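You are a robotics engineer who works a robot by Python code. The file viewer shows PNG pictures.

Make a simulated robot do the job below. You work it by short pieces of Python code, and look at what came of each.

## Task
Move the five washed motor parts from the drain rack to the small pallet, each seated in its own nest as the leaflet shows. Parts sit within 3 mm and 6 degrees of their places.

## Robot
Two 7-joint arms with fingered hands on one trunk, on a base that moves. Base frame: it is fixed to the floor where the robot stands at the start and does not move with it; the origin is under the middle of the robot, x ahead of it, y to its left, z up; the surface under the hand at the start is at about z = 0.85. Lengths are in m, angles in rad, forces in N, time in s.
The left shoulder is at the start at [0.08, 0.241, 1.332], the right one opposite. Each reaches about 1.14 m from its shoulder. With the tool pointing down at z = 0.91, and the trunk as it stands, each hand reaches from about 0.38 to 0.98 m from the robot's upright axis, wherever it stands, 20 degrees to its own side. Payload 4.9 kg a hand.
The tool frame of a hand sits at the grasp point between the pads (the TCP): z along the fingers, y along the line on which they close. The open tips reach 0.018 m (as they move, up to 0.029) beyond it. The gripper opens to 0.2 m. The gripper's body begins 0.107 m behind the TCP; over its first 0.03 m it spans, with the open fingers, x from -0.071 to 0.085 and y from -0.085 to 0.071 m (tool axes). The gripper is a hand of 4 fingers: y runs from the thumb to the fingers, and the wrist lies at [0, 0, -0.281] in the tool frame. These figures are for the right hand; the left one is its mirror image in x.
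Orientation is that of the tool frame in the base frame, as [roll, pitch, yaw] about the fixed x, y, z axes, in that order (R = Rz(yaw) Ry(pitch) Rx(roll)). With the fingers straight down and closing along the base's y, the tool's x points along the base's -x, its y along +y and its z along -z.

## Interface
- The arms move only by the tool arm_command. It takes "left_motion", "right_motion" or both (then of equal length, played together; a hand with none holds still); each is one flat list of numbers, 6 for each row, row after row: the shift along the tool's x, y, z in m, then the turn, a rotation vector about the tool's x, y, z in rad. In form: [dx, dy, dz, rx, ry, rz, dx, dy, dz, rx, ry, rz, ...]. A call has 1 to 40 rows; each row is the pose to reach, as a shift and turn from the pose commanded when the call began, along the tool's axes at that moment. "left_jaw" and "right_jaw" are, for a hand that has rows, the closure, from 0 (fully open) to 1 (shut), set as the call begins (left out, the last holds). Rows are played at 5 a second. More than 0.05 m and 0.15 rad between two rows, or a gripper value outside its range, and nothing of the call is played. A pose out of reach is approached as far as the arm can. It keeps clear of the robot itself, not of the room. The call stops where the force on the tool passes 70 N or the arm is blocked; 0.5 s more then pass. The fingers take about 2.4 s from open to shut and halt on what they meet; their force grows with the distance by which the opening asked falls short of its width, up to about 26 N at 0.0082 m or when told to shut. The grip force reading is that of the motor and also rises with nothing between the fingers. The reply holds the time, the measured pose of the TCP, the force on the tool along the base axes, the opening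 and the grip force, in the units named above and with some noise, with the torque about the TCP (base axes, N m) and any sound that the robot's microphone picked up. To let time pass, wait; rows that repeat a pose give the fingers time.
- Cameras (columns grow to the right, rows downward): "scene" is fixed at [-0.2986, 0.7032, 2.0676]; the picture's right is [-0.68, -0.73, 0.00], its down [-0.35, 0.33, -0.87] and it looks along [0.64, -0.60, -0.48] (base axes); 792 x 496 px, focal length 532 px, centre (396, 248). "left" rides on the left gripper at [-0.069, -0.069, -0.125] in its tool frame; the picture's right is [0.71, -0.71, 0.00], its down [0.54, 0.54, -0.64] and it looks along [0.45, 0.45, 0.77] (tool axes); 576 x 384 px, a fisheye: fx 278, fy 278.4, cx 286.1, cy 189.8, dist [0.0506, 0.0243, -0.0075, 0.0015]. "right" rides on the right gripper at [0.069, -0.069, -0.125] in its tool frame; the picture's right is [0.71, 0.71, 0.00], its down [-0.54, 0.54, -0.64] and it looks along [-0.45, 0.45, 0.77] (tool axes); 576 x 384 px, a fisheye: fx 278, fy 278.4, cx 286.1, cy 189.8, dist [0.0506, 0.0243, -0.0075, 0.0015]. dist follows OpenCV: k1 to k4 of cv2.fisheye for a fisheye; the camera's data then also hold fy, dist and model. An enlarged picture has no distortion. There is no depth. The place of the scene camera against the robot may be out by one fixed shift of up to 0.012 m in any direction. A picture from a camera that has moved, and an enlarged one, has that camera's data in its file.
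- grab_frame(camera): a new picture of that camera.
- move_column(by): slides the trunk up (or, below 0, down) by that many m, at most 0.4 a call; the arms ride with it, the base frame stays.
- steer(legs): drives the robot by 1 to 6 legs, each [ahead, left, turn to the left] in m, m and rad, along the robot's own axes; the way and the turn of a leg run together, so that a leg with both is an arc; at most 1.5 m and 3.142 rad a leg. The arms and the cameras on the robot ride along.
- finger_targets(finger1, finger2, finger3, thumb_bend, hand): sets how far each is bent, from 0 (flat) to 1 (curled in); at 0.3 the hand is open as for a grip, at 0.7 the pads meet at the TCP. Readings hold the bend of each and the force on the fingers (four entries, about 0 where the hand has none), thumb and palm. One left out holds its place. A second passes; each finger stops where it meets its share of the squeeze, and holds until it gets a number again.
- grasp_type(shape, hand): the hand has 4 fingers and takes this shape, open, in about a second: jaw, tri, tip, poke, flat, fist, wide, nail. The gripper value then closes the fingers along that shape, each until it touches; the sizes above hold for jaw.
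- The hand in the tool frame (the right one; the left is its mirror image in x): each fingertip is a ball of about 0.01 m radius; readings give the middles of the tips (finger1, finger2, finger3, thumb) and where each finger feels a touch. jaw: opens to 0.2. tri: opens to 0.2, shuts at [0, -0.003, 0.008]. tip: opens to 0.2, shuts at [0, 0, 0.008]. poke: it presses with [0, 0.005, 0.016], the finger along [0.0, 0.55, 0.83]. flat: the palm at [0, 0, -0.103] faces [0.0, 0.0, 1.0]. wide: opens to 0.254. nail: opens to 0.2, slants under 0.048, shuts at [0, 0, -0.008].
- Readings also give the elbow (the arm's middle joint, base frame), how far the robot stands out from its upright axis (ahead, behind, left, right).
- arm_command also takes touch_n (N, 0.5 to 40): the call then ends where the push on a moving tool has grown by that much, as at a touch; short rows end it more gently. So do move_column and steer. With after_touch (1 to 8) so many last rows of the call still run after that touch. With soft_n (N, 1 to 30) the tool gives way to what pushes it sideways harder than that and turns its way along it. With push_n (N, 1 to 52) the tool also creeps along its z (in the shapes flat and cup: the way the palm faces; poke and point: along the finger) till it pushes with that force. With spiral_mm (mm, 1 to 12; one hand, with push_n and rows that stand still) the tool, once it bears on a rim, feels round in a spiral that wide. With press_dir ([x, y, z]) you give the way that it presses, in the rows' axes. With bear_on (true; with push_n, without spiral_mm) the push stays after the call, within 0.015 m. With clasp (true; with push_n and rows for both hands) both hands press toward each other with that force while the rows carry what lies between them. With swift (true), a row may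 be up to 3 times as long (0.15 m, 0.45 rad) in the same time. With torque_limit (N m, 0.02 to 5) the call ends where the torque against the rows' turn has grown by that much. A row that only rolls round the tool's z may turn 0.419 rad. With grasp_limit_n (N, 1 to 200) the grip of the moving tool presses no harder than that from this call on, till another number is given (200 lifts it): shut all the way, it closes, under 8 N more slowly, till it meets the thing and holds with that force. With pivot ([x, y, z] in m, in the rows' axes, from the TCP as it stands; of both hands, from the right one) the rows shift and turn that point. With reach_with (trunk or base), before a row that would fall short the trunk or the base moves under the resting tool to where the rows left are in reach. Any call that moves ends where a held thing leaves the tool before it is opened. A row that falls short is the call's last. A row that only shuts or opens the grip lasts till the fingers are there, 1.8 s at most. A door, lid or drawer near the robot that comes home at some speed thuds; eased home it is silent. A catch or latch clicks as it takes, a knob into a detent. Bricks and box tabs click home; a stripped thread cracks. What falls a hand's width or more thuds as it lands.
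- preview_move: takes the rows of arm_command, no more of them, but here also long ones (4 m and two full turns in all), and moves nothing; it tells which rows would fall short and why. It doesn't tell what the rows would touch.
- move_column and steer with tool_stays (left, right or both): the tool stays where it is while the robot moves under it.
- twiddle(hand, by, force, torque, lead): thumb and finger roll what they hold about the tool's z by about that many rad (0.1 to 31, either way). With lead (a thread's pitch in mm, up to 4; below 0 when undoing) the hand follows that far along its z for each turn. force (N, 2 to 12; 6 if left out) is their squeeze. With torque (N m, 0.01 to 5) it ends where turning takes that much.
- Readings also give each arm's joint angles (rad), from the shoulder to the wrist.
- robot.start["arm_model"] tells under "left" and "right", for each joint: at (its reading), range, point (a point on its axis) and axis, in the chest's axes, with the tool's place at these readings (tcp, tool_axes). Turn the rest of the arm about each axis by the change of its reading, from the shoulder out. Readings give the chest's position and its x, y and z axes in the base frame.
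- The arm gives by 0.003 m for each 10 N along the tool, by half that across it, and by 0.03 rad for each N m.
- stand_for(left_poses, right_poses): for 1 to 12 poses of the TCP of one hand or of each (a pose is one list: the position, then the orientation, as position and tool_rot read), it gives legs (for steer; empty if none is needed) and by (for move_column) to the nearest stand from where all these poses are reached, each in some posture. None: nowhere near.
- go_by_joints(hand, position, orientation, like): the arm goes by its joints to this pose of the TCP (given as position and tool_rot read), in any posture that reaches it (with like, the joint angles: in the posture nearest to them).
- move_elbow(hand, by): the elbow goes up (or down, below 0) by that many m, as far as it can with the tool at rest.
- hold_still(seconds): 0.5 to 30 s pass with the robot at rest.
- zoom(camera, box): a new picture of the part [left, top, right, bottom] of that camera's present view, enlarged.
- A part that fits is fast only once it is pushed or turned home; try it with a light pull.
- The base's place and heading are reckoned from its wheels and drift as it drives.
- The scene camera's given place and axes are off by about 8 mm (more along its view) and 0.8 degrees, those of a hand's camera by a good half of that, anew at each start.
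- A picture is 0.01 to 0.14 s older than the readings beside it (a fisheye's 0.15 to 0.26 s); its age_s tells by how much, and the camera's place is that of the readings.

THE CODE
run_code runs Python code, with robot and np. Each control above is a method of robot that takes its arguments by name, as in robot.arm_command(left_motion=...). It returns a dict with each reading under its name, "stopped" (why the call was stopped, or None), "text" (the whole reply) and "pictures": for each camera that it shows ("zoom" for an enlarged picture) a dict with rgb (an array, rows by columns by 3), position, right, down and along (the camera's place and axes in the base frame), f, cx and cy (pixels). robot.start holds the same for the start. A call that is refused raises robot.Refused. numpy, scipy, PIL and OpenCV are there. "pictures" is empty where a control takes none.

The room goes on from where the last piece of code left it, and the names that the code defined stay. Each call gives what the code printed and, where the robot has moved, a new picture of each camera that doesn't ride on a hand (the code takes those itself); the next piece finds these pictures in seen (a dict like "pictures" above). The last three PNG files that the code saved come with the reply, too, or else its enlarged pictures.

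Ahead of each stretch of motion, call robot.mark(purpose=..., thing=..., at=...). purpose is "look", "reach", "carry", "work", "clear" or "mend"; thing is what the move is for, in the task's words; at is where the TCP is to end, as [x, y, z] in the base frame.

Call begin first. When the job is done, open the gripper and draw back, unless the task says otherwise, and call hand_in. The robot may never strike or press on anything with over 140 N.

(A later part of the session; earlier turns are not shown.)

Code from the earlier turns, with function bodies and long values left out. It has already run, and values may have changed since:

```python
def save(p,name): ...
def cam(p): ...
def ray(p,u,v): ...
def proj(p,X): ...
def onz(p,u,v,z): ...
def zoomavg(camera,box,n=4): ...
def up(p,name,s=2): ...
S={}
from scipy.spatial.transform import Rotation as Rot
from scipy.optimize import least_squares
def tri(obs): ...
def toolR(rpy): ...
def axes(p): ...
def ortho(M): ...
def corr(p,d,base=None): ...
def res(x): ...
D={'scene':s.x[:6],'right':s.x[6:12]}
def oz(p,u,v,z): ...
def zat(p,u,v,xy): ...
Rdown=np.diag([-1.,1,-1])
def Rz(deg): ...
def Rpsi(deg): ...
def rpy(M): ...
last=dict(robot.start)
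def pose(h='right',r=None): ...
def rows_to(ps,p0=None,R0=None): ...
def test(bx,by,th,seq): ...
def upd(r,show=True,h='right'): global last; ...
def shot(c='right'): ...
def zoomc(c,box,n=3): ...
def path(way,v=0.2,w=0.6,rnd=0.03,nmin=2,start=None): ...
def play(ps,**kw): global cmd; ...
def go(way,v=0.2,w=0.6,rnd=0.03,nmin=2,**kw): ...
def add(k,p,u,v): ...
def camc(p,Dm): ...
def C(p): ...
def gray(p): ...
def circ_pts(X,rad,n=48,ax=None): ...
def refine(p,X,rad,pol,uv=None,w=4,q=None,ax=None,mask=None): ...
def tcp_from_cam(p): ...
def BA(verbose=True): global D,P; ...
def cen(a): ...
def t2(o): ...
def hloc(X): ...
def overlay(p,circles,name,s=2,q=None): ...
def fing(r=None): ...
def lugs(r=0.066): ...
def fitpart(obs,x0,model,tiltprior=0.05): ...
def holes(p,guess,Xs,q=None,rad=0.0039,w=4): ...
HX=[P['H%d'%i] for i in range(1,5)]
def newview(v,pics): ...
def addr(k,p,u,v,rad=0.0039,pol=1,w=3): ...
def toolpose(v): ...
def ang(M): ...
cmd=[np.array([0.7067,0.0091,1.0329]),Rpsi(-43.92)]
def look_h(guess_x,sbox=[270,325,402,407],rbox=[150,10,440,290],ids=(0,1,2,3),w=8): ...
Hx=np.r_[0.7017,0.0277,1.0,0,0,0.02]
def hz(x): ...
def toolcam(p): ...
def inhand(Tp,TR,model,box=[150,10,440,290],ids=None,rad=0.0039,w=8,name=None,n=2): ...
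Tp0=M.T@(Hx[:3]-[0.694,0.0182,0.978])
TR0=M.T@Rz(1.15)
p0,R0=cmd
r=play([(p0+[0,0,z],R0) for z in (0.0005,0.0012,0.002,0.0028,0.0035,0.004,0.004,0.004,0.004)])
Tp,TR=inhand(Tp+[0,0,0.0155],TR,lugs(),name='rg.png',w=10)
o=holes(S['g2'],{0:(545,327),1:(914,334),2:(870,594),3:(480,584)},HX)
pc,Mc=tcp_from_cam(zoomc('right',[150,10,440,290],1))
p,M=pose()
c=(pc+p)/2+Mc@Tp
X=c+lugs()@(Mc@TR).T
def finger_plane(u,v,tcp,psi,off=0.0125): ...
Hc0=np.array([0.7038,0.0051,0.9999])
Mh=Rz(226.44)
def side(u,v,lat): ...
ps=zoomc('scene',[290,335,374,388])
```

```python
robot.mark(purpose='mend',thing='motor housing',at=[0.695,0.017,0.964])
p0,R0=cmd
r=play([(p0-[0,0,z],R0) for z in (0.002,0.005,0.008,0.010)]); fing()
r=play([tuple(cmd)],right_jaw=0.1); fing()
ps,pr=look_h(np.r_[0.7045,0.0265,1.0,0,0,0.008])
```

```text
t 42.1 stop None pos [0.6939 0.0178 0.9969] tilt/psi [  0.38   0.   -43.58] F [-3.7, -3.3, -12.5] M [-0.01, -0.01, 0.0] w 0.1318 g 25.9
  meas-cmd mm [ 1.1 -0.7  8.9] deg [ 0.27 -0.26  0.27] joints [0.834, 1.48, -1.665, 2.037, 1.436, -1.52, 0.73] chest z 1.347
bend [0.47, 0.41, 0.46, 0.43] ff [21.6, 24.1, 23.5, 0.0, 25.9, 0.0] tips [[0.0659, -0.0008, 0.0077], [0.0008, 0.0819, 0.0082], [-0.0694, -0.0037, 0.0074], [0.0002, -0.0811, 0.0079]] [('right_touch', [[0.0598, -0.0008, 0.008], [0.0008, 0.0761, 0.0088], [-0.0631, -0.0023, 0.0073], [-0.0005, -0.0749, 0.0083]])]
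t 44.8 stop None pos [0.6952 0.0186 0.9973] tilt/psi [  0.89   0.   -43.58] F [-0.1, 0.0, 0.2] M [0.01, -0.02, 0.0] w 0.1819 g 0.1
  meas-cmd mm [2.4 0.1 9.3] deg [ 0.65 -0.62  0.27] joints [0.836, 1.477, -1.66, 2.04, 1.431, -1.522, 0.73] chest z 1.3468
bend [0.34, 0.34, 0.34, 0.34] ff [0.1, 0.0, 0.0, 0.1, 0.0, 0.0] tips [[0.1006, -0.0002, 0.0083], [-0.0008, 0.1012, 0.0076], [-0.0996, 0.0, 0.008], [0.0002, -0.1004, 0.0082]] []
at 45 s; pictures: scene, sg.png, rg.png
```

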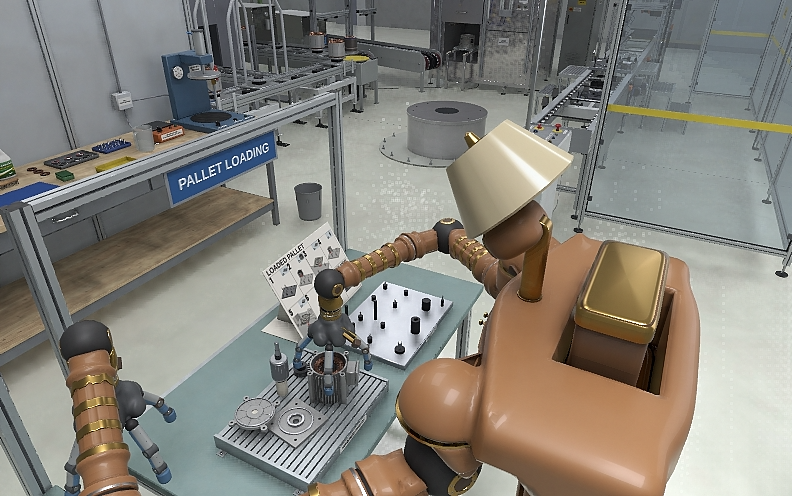

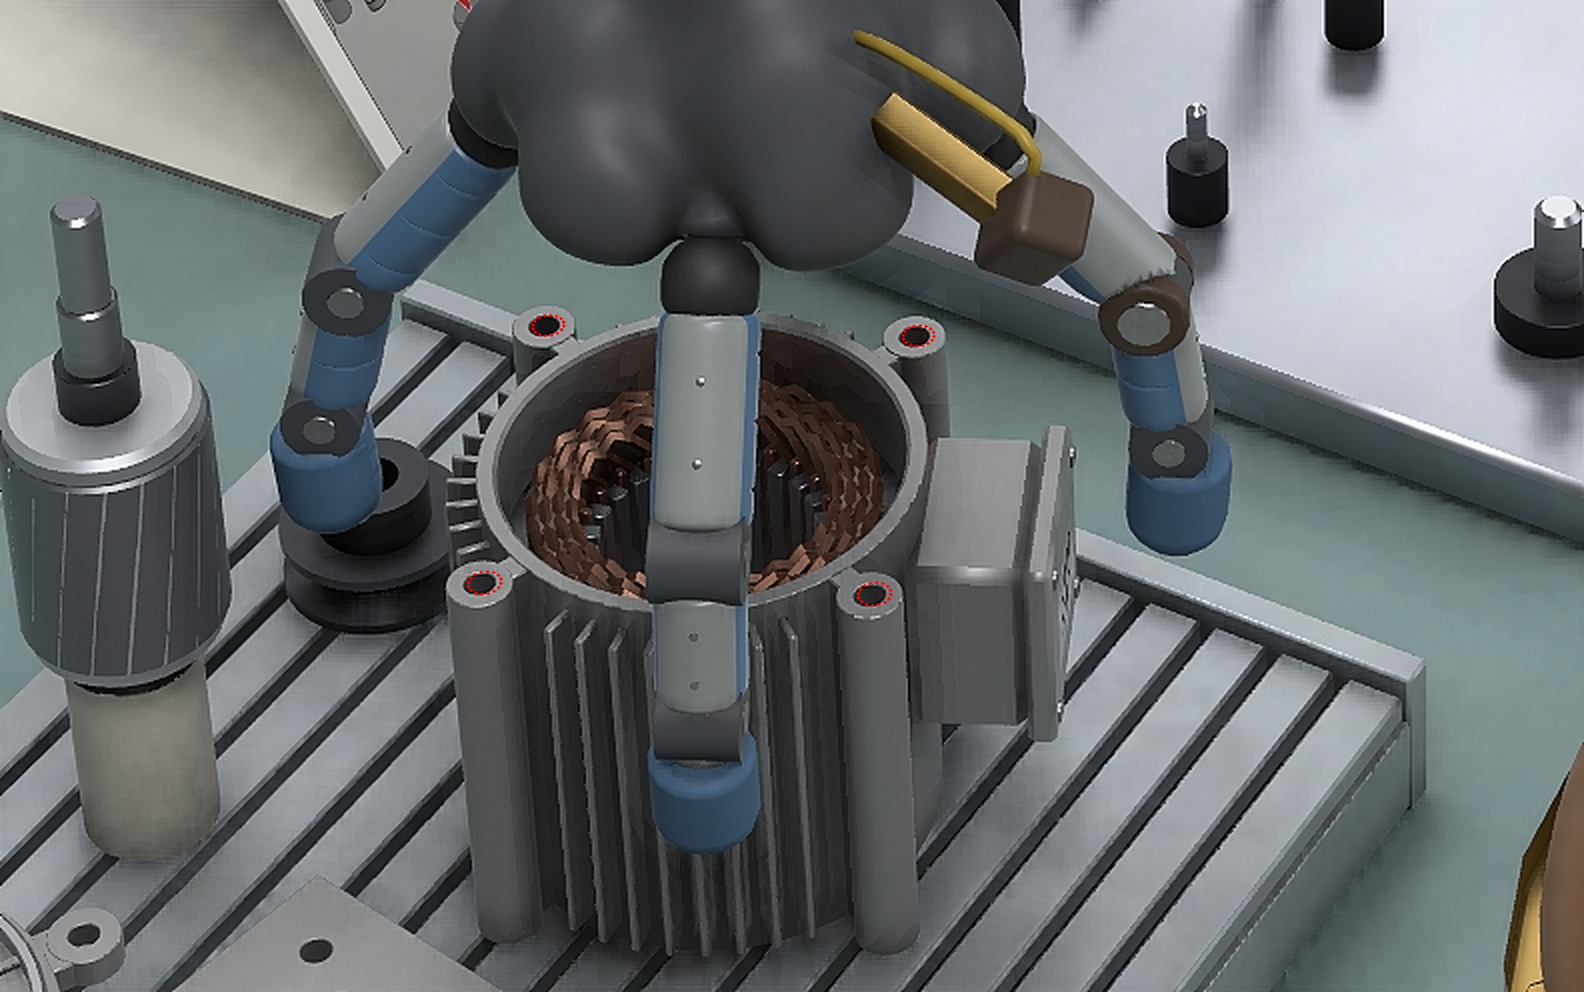

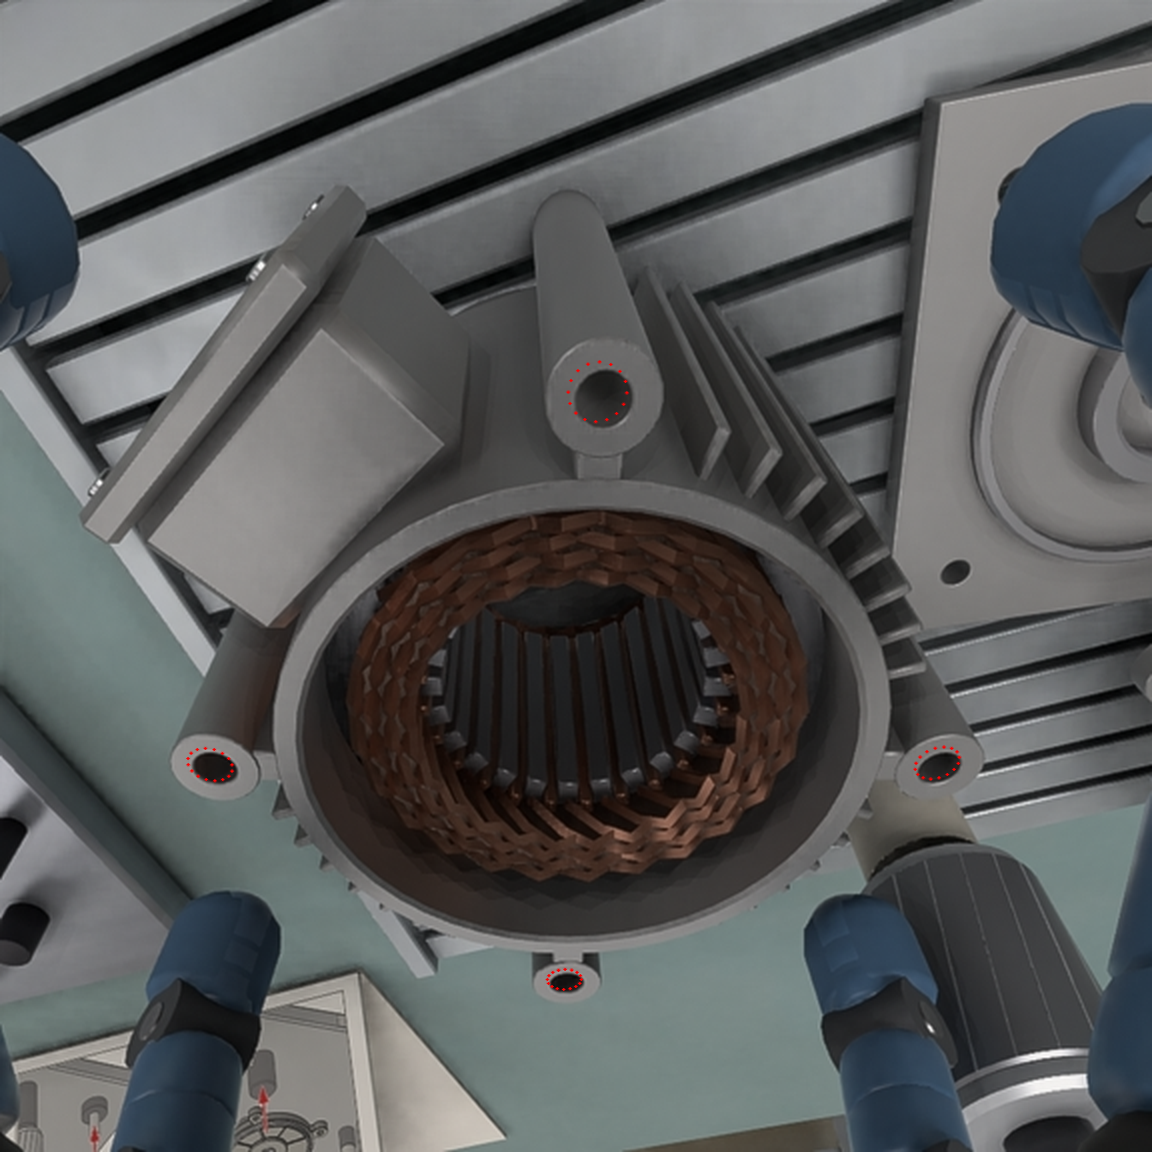

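```python
import re,json
def cmd_read():
    t=robot.preview_move(right_motion=[0.]*6)['text']
    tp=np.array(json.loads(t[t.index('[['):t.index(']]')+2])); l=np.array(last['right_fingertips'])
    rot,_=Rot.align_vectors(tp-tp.mean(0),l-l.mean(0)); M=rot.as_matrix(); return tp.mean(0)-M@l.mean(0),M
a,b=cmd_read(); print(a,ang(b),cmd[0],ang(cmd[1]))
X=np.r_[0.7045,0.0265,1.0]+lugs()@Rz(0.46).T; q=C(ps)
o=holes(ps,{i:tuple(proj(q,X[i])[0]*2) for i in range(4)},X)
x,f=fitpart(o,np.r_[0.7045,0.0265,1.0,0,0,0.008],lugs(),1e-4); print(x,np.degrees(x[5]),np.abs(f).max())
Hx=np.r_[np.mean([onz(q,u/2,v/2,1.0) for _,i,u,v in o],0),0,0,x[5]]; print(Hx)
def Rx(d): return Rot.from_euler('x',d,degrees=True).as_matrix()
ba=225+np.degrees(Hx[5]); bd=np.array([np.cos(np.radians(ba)),np.sin(np.radians(ba)),0]); th=np.radians(18.5)
er=bd*np.cos(th)-np.array([0,0,np.sin(th)]); ez=-bd*np.sin(th)-np.array([0,0,np.cos(th)])
g=Hx[:3]-0.0695*bd-[0,0,0.0165]+0.086*er-0.008*ez; Rg=Rpsi(ba-270)@Rx(-18.5); print(g,Rg[:,2]-ez,-Rg[:,1]-er)
print(robot.preview_move(right_motion=rows_to([(g,Rg),(g+[0,0,0.04],Rg),([0.862,-0.258,1.0],Rz(-25.7)@Rg)],*cmd))['text'])
```

```text
[0.6942 0.0191 0.987 ] [ -0.06   0.18 -43.67] [0.6928 0.0185 0.988 ] [ -0.     0.   -43.85]
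[ 0.7039  0.0282  1.0011 -0.     -0.      0.0061] 0.3519615377240118 0.1922619983374716
[0.7049 0.0275 1.     0.     0.     0.0061]
[0.6947 0.0172 0.9638] [0. 0. 0.] [0. 0. 0.]
every row is in reach
right fingertips at the last pose, as now bent (base frame): [[0.832, -0.162, 0.991], [0.956, -0.224, 1.023], [0.899, -0.351, 0.991], [0.776, -0.289, 0.959]]
at 45 s; pictures: scene
```

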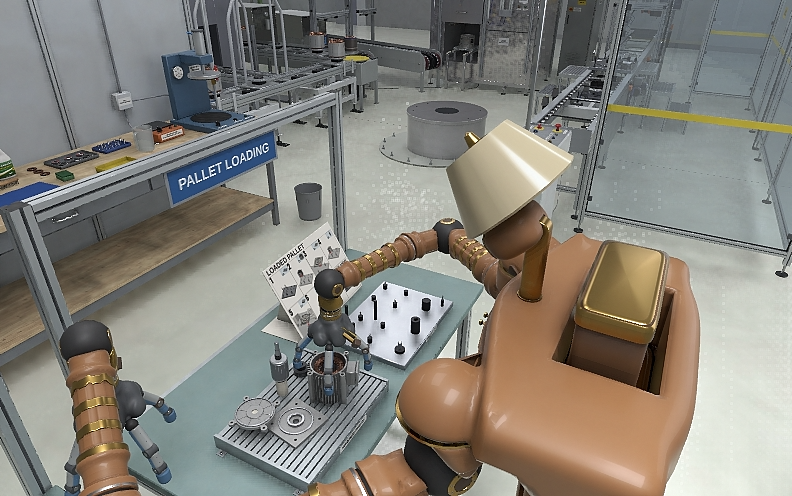

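```python
def ang(M):
    z=-M[:,2]; ax=np.cross([0,0,1],z); s=np.linalg.norm(ax); T=Rot.from_rotvec(ax/max(s,1e-12)*np.arctan2(s,z[2])).as_matrix()
    Y=T.T@M@Rdown.T; return np.round([np.degrees(np.arctan2(s,z[2])),np.degrees(np.arctan2(z[1],z[0])),np.degrees(np.arctan2(Y[1,0],Y[0,0]))],2)
cmd=[a,Rpsi(-43.7)]
robot.mark(purpose='mend',thing='motor housing',at=list(map(float,g)))
r=go([(g,Rg)],v=0.06,w=0.35); fing(); print(ang(pose()[1]))
ps,pr=look_h(Hx)
```

```text
t 46.9 stop None pos [0.6935 0.0156 0.9631] tilt/psi [ 18.37   0.06 -44.9 ] F [-0.9, -1.3, -0.6] M [0.02, 0.04, 0.02] w 0.1817 g 0.1
  meas-cmd mm [-1.2 -1.6 -0.7] deg [-0.05  0.13 -0.25] joints [1.011, 1.374, -1.754, 2.232, 1.07, -1.323, 0.819] chest z 1.3466
bend [0.34, 0.34, 0.34, 0.34] ff [0.0, 0.0, 0.1, 0.1, 0.0, 0.0] tips [[0.1006, -0.0002, 0.0083], [0.0003, 0.1, 0.0079], [-0.0996, 0.0, 0.008], [0.0002, -0.1004, 0.0082]] []
[  18.37 -134.72  -44.91]
at 47 s; pictures: scene, sg.png, rg.png
```

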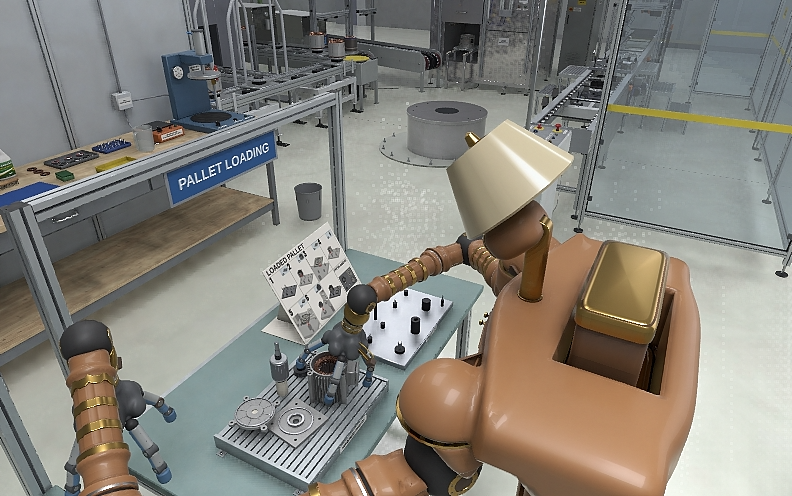

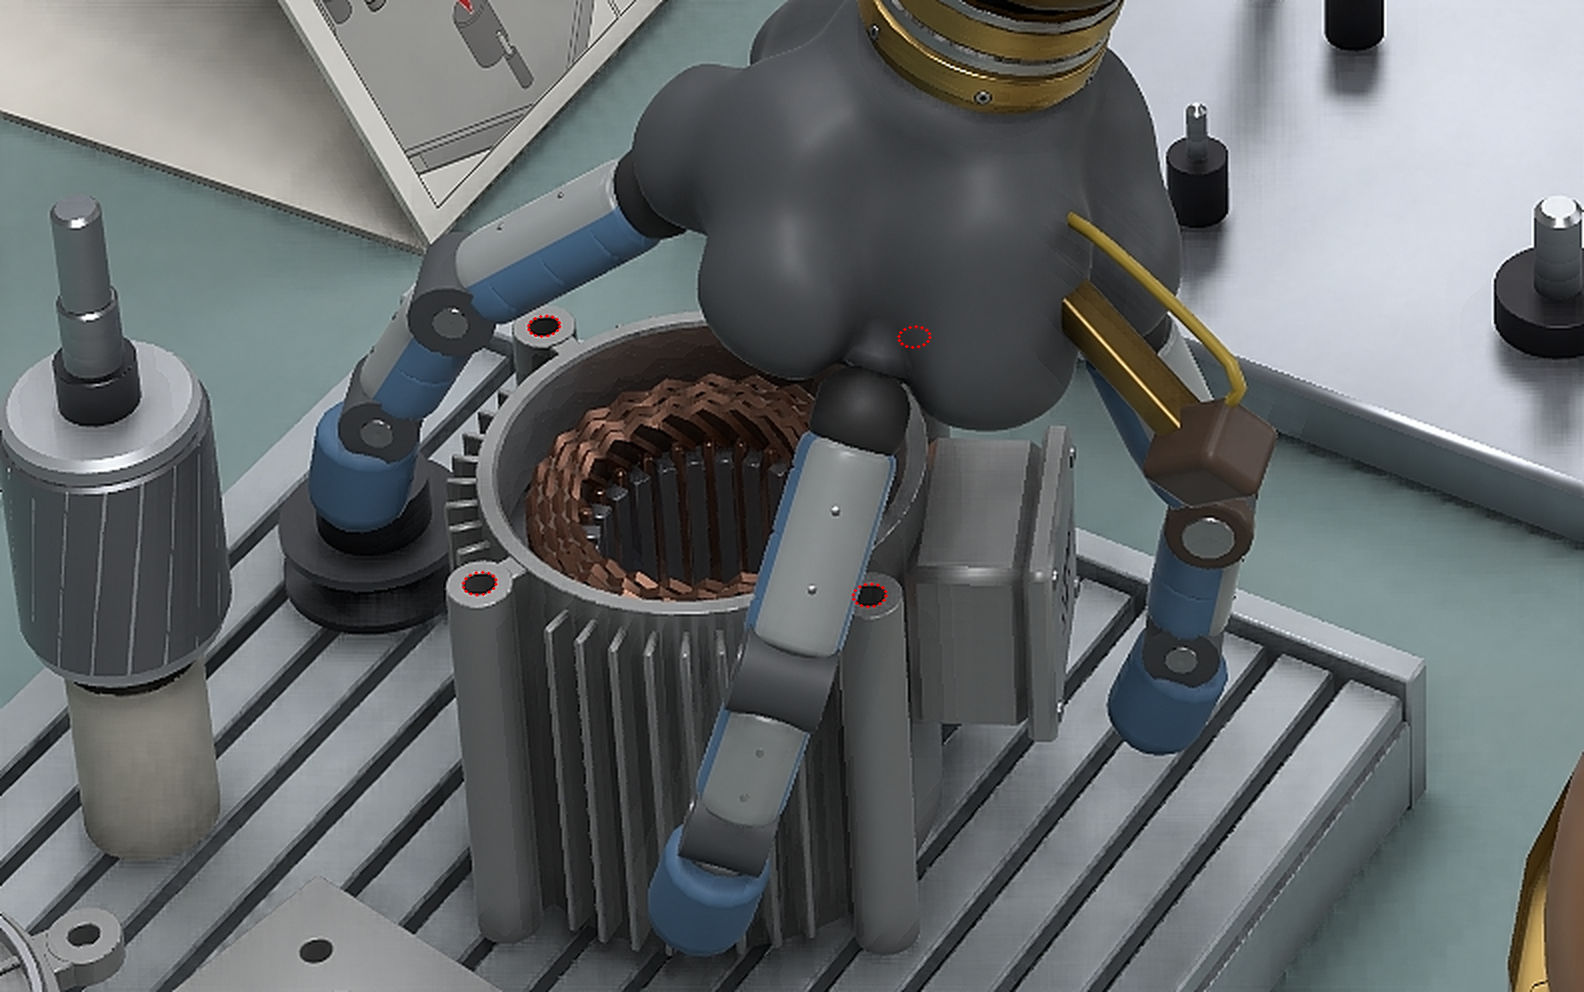

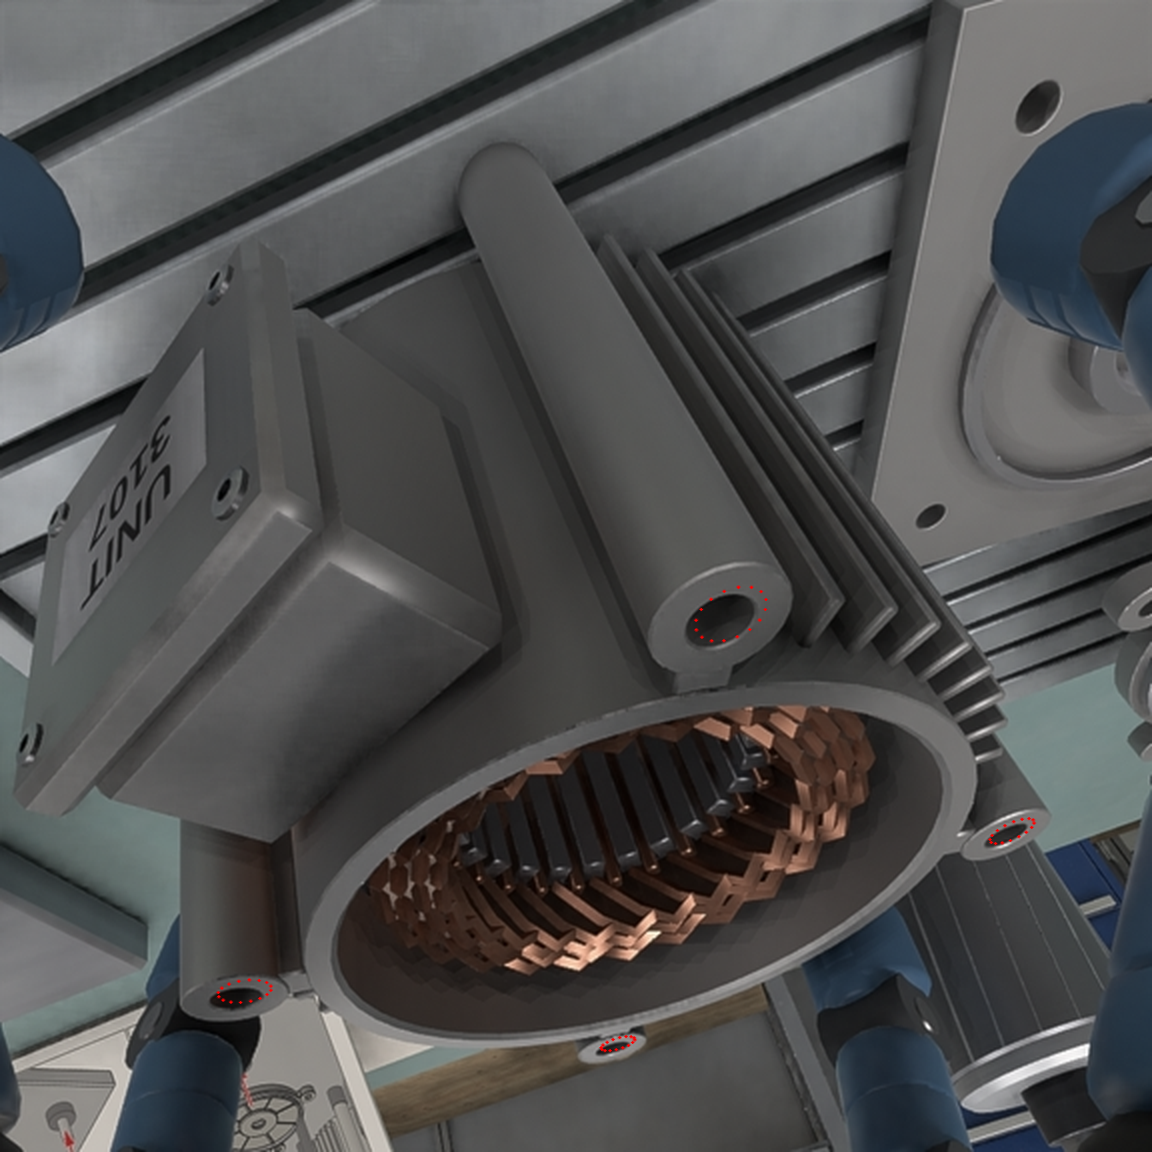

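```python
def hframe(x=None):
    x=Hx if x is None else x
    p,M=pose(); B=Rz(225+np.degrees(x[5]))
    print('  tips in housing frame',[np.round(B.T@(p+M@np.array(t)-x[:3])*1000).tolist() for t in last['right_fingertips']])
    if 'right_touch' in last: print('  touch',[None if t is None else np.round(B.T@(p+M@np.array(t)-x[:3])*1000).tolist() for t in last['right_touch']])
r=play([tuple(cmd)]*10,right_jaw=1.0); fing(); hframe(); print(r['right_mean force'])
p,M=pose(); Tp,TR=inhand(M.T@(Hx[:3]-p),M.T@Rz(np.degrees(Hx[5])),lugs(),name='rg.png',w=10)
S['g2']=zoomc('scene',[270,325,402,407]); up(S['g2'],'sg.png')
```

```text
t 50.2 stop None pos [0.6934 0.0159 0.9634] tilt/psi [ 18.2    0.11 -45.01] F [-2.0, -2.0, -0.2] M [-0.02, 0.04, 0.0] w 0.1343 g 25.6
  meas-cmd mm [-1.3 -1.3 -0.4] deg [-0.13  0.3  -0.36] joints [1.009, 1.374, -1.754, 2.231, 1.07, -1.325, 0.817] chest z 1.3466
bend [0.47, 0.39, 0.46, 0.42] ff [21.8, 22.9, 23.1, 0.0, 27.3, 0.1] tips [[0.067, 0.0001, 0.008], [0.0003, 0.0863, 0.0076], [-0.0689, -0.0003, 0.0078], [-0.0002, -0.0843, 0.0074]] [('right_touch', [[0.06, 0.0007, 0.0079], [0.0002, 0.0813, 0.0048], [-0.0632, 0.0011, 0.008], [0.0005, -0.078, 0.0041]])]
  tips in housing frame [[13.0, -67.0, -44.0], [-68.0, 0.0, -17.0], [15.0, 69.0, -44.0], [94.0, -0.0, -70.0]]
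  touch [[13.0, -60.0, -44.0], [-62.0, 0.0, -16.0], [13.0, 63.0, -44.0], [89.0, -1.0, -65.0]]
[-0.34, -0.29, 0.09]
  in hand mm [ -0.58  27.09 -30.08] axis tilt deg [ 0.13 18.01] yaw 136.06 res 0.21
at 50 s; pictures: scene, rg.png, sg.png
```

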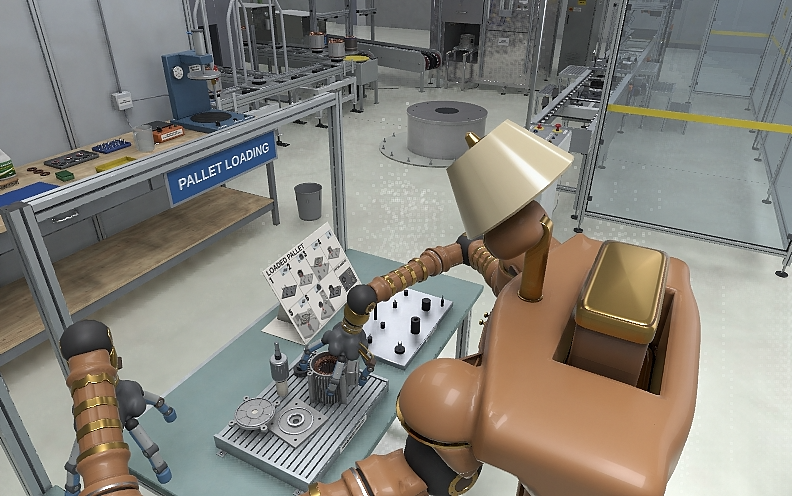

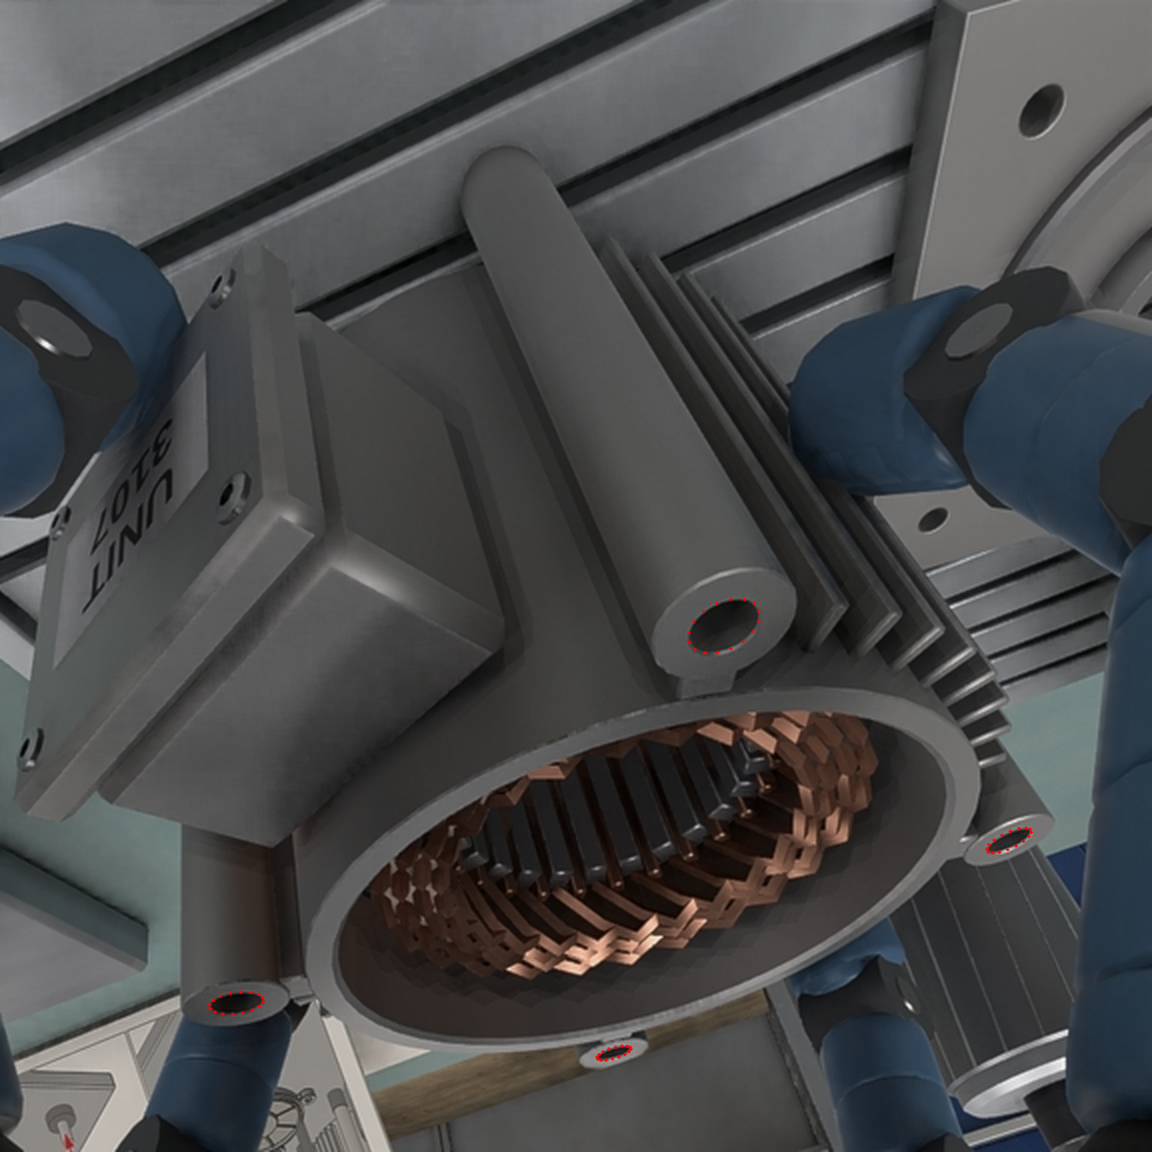

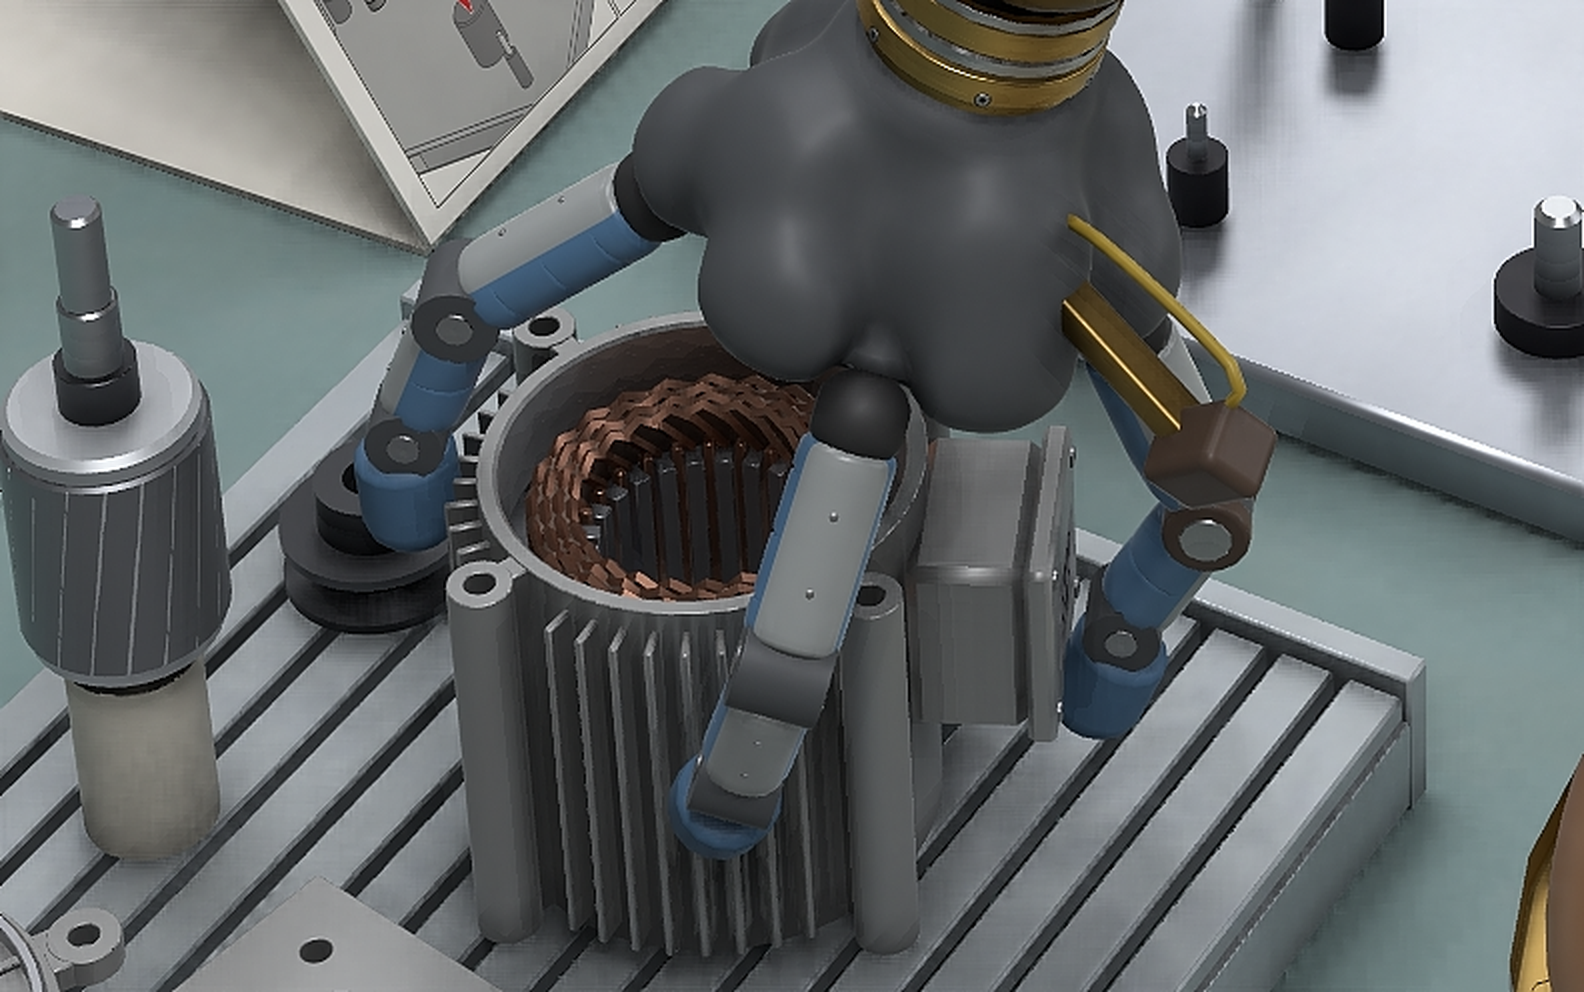

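```python
robot.mark(purpose='carry',thing='motor housing',at=[float(g[0]),float(g[1]),float(g[2])+0.01])
p0,R0=cmd
r=play([(p0+[0,0,z],R0) for z in (0.001,0.0025,0.004,0.0055,0.007,0.008,0.009,0.0095,0.01,0.01,0.01)]); fing(); print(r.get('right_mean force'))
Tp,TR=inhand(Tp,TR,lugs(),name='rg.png',w=12)
S['g2']=zoomc('scene',[270,325,402,407]); up(S['g2'],'sg.png')
```

```text
t 52.5 stop None pos [0.6956 0.018  0.9637] tilt/psi [ 18.2    0.23 -45.01] F [-0.7, 0.6, -27.3] M [-0.01, -0.01, 0.01] w 0.1342 g 25.3
  meas-cmd mm [  0.9   0.8 -10.1] deg [-0.05  0.38 -0.36] joints [1.011, 1.374, -1.751, 2.238, 1.072, -1.328, 0.819] chest z 1.3462
bend [0.47, 0.4, 0.46, 0.42] ff [22.0, 24.9, 23.2, 0.0, 33.2, 0.0] tips [[0.0668, -0.0014, 0.0079], [0.0004, 0.0851, 0.0083], [-0.0688, -0.0009, 0.0078], [-0.0003, -0.0853, 0.0079]] [('right_touch', [[0.0608, -0.0006, 0.0081], [0.0007, 0.0802, 0.0053], [-0.0621, -0.0005, 0.0087], [0.0001, -0.0791, 0.0049]])]
[-1.05, -0.62, -26.92]
  in hand mm [ -0.41  25.97 -29.31] axis tilt deg [ 0.18 18.03] yaw 136.0 res 0.21
at 53 s; pictures: scene, rg.png, sg.png
```

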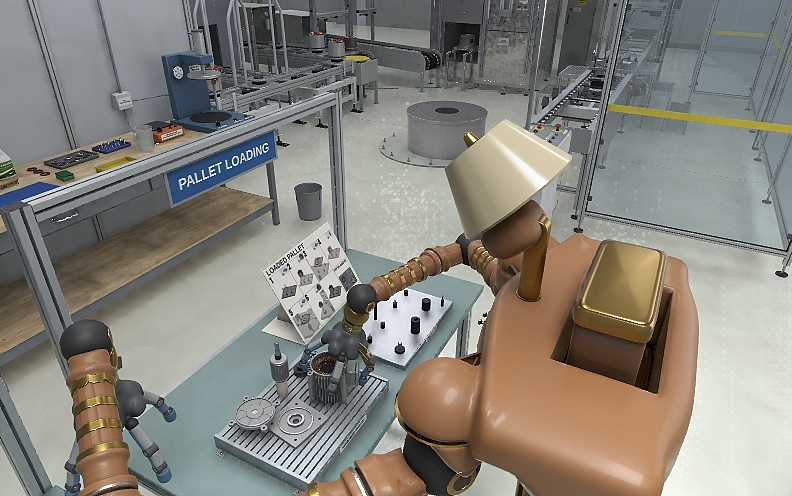

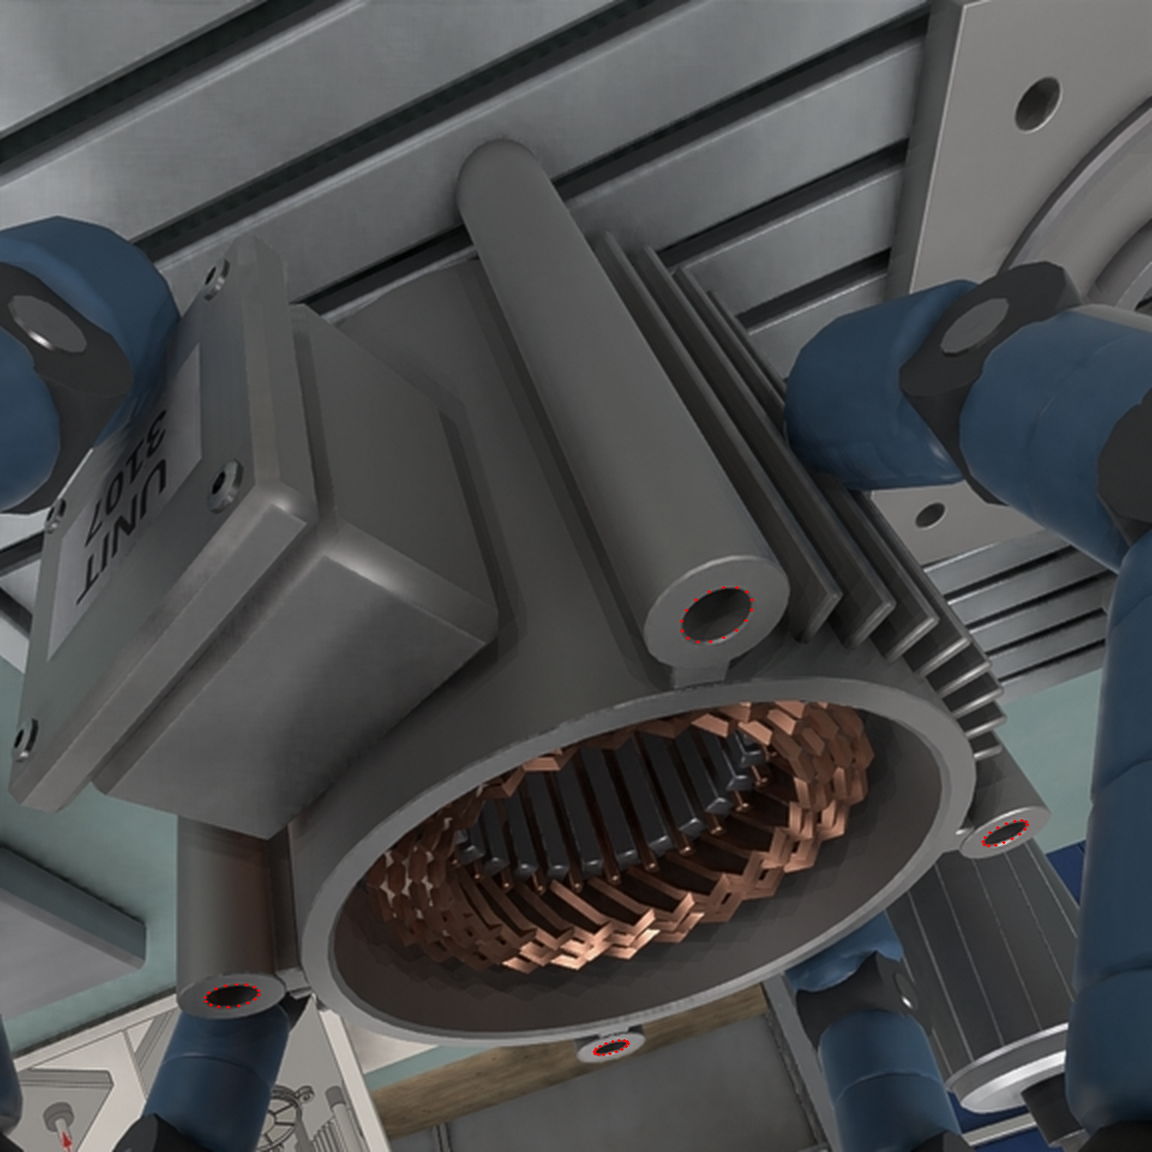

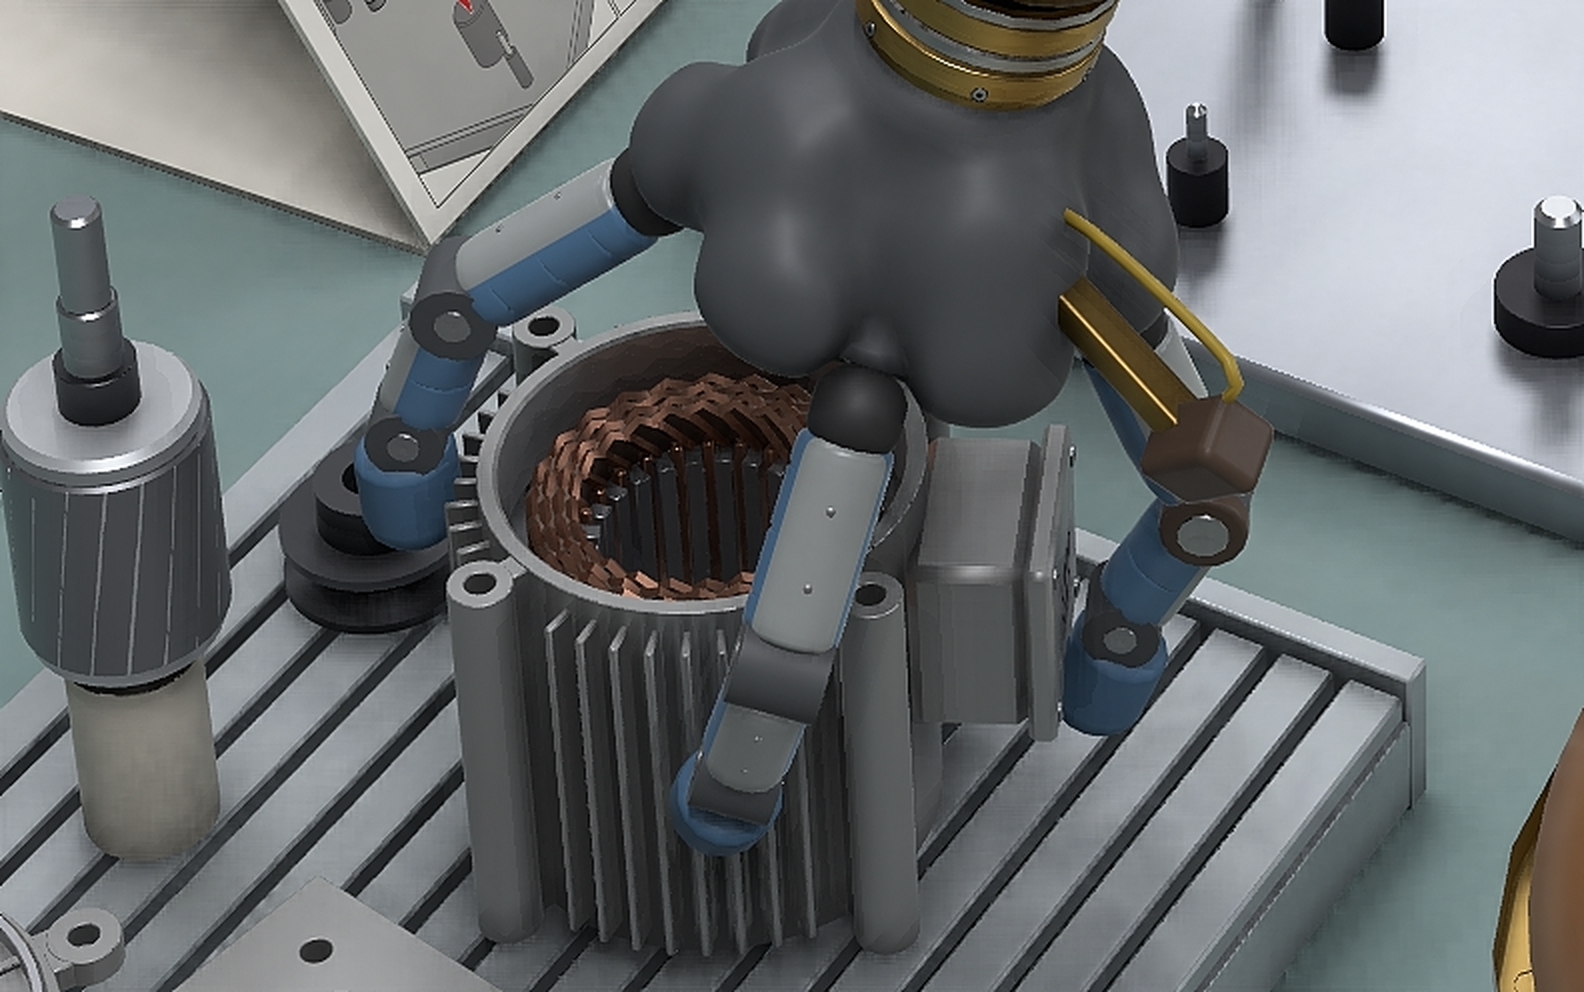

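```python
p0,R0=cmd
r=play([(p0+[0,0,z],R0) for z in (0.001,0.002,0.003,0.004,0.005,0.006,0.0065,0.007,0.007,0.007,0.007)]); fing(); print(r.get('right_mean force'))
Tp,TR=inhand(Tp,TR,lugs(),name='rg.png',w=14)
S['g2']=zoomc('scene',[270,325,402,407]); up(S['g2'],'sg.png')
```

```text
t 54.8 stop None pos [0.6958 0.0166 0.9692] tilt/psi [ 17.62   0.23 -44.95] F [0.2, 0.0, -37.4] M [-0.23, 0.28, -0.03] w 0.1345 g 25.7
  meas-cmd mm [  1.1  -0.6 -11.6] deg [-0.46  0.78 -0.3 ] joints [1.004, 1.381, -1.737, 2.234, 1.094, -1.34, 0.817] chest z 1.3463
bend [0.47, 0.4, 0.46, 0.42] ff [21.7, 26.6, 23.0, 0.0, 33.7, 0.0] tips [[0.0668, -0.0014, 0.0079], [-0.0002, 0.0854, 0.0087], [-0.0688, -0.0009, 0.0078], [-0.0003, -0.0853, 0.0079]] [('right_touch', [[0.0598, -0.0009, 0.0081], [-0.0012, 0.0786, 0.0062], [-0.063, -0.0011, 0.0083], [-0.0001, -0.0792, 0.0048]])]
[-0.11, 0.3, -37.27]
  in hand mm [ -0.83  25.64 -28.79] axis tilt deg [ 0.05 18.24] yaw 136.21 res 0.45
at 55 s; pictures: scene, rg.png, sg.png
```

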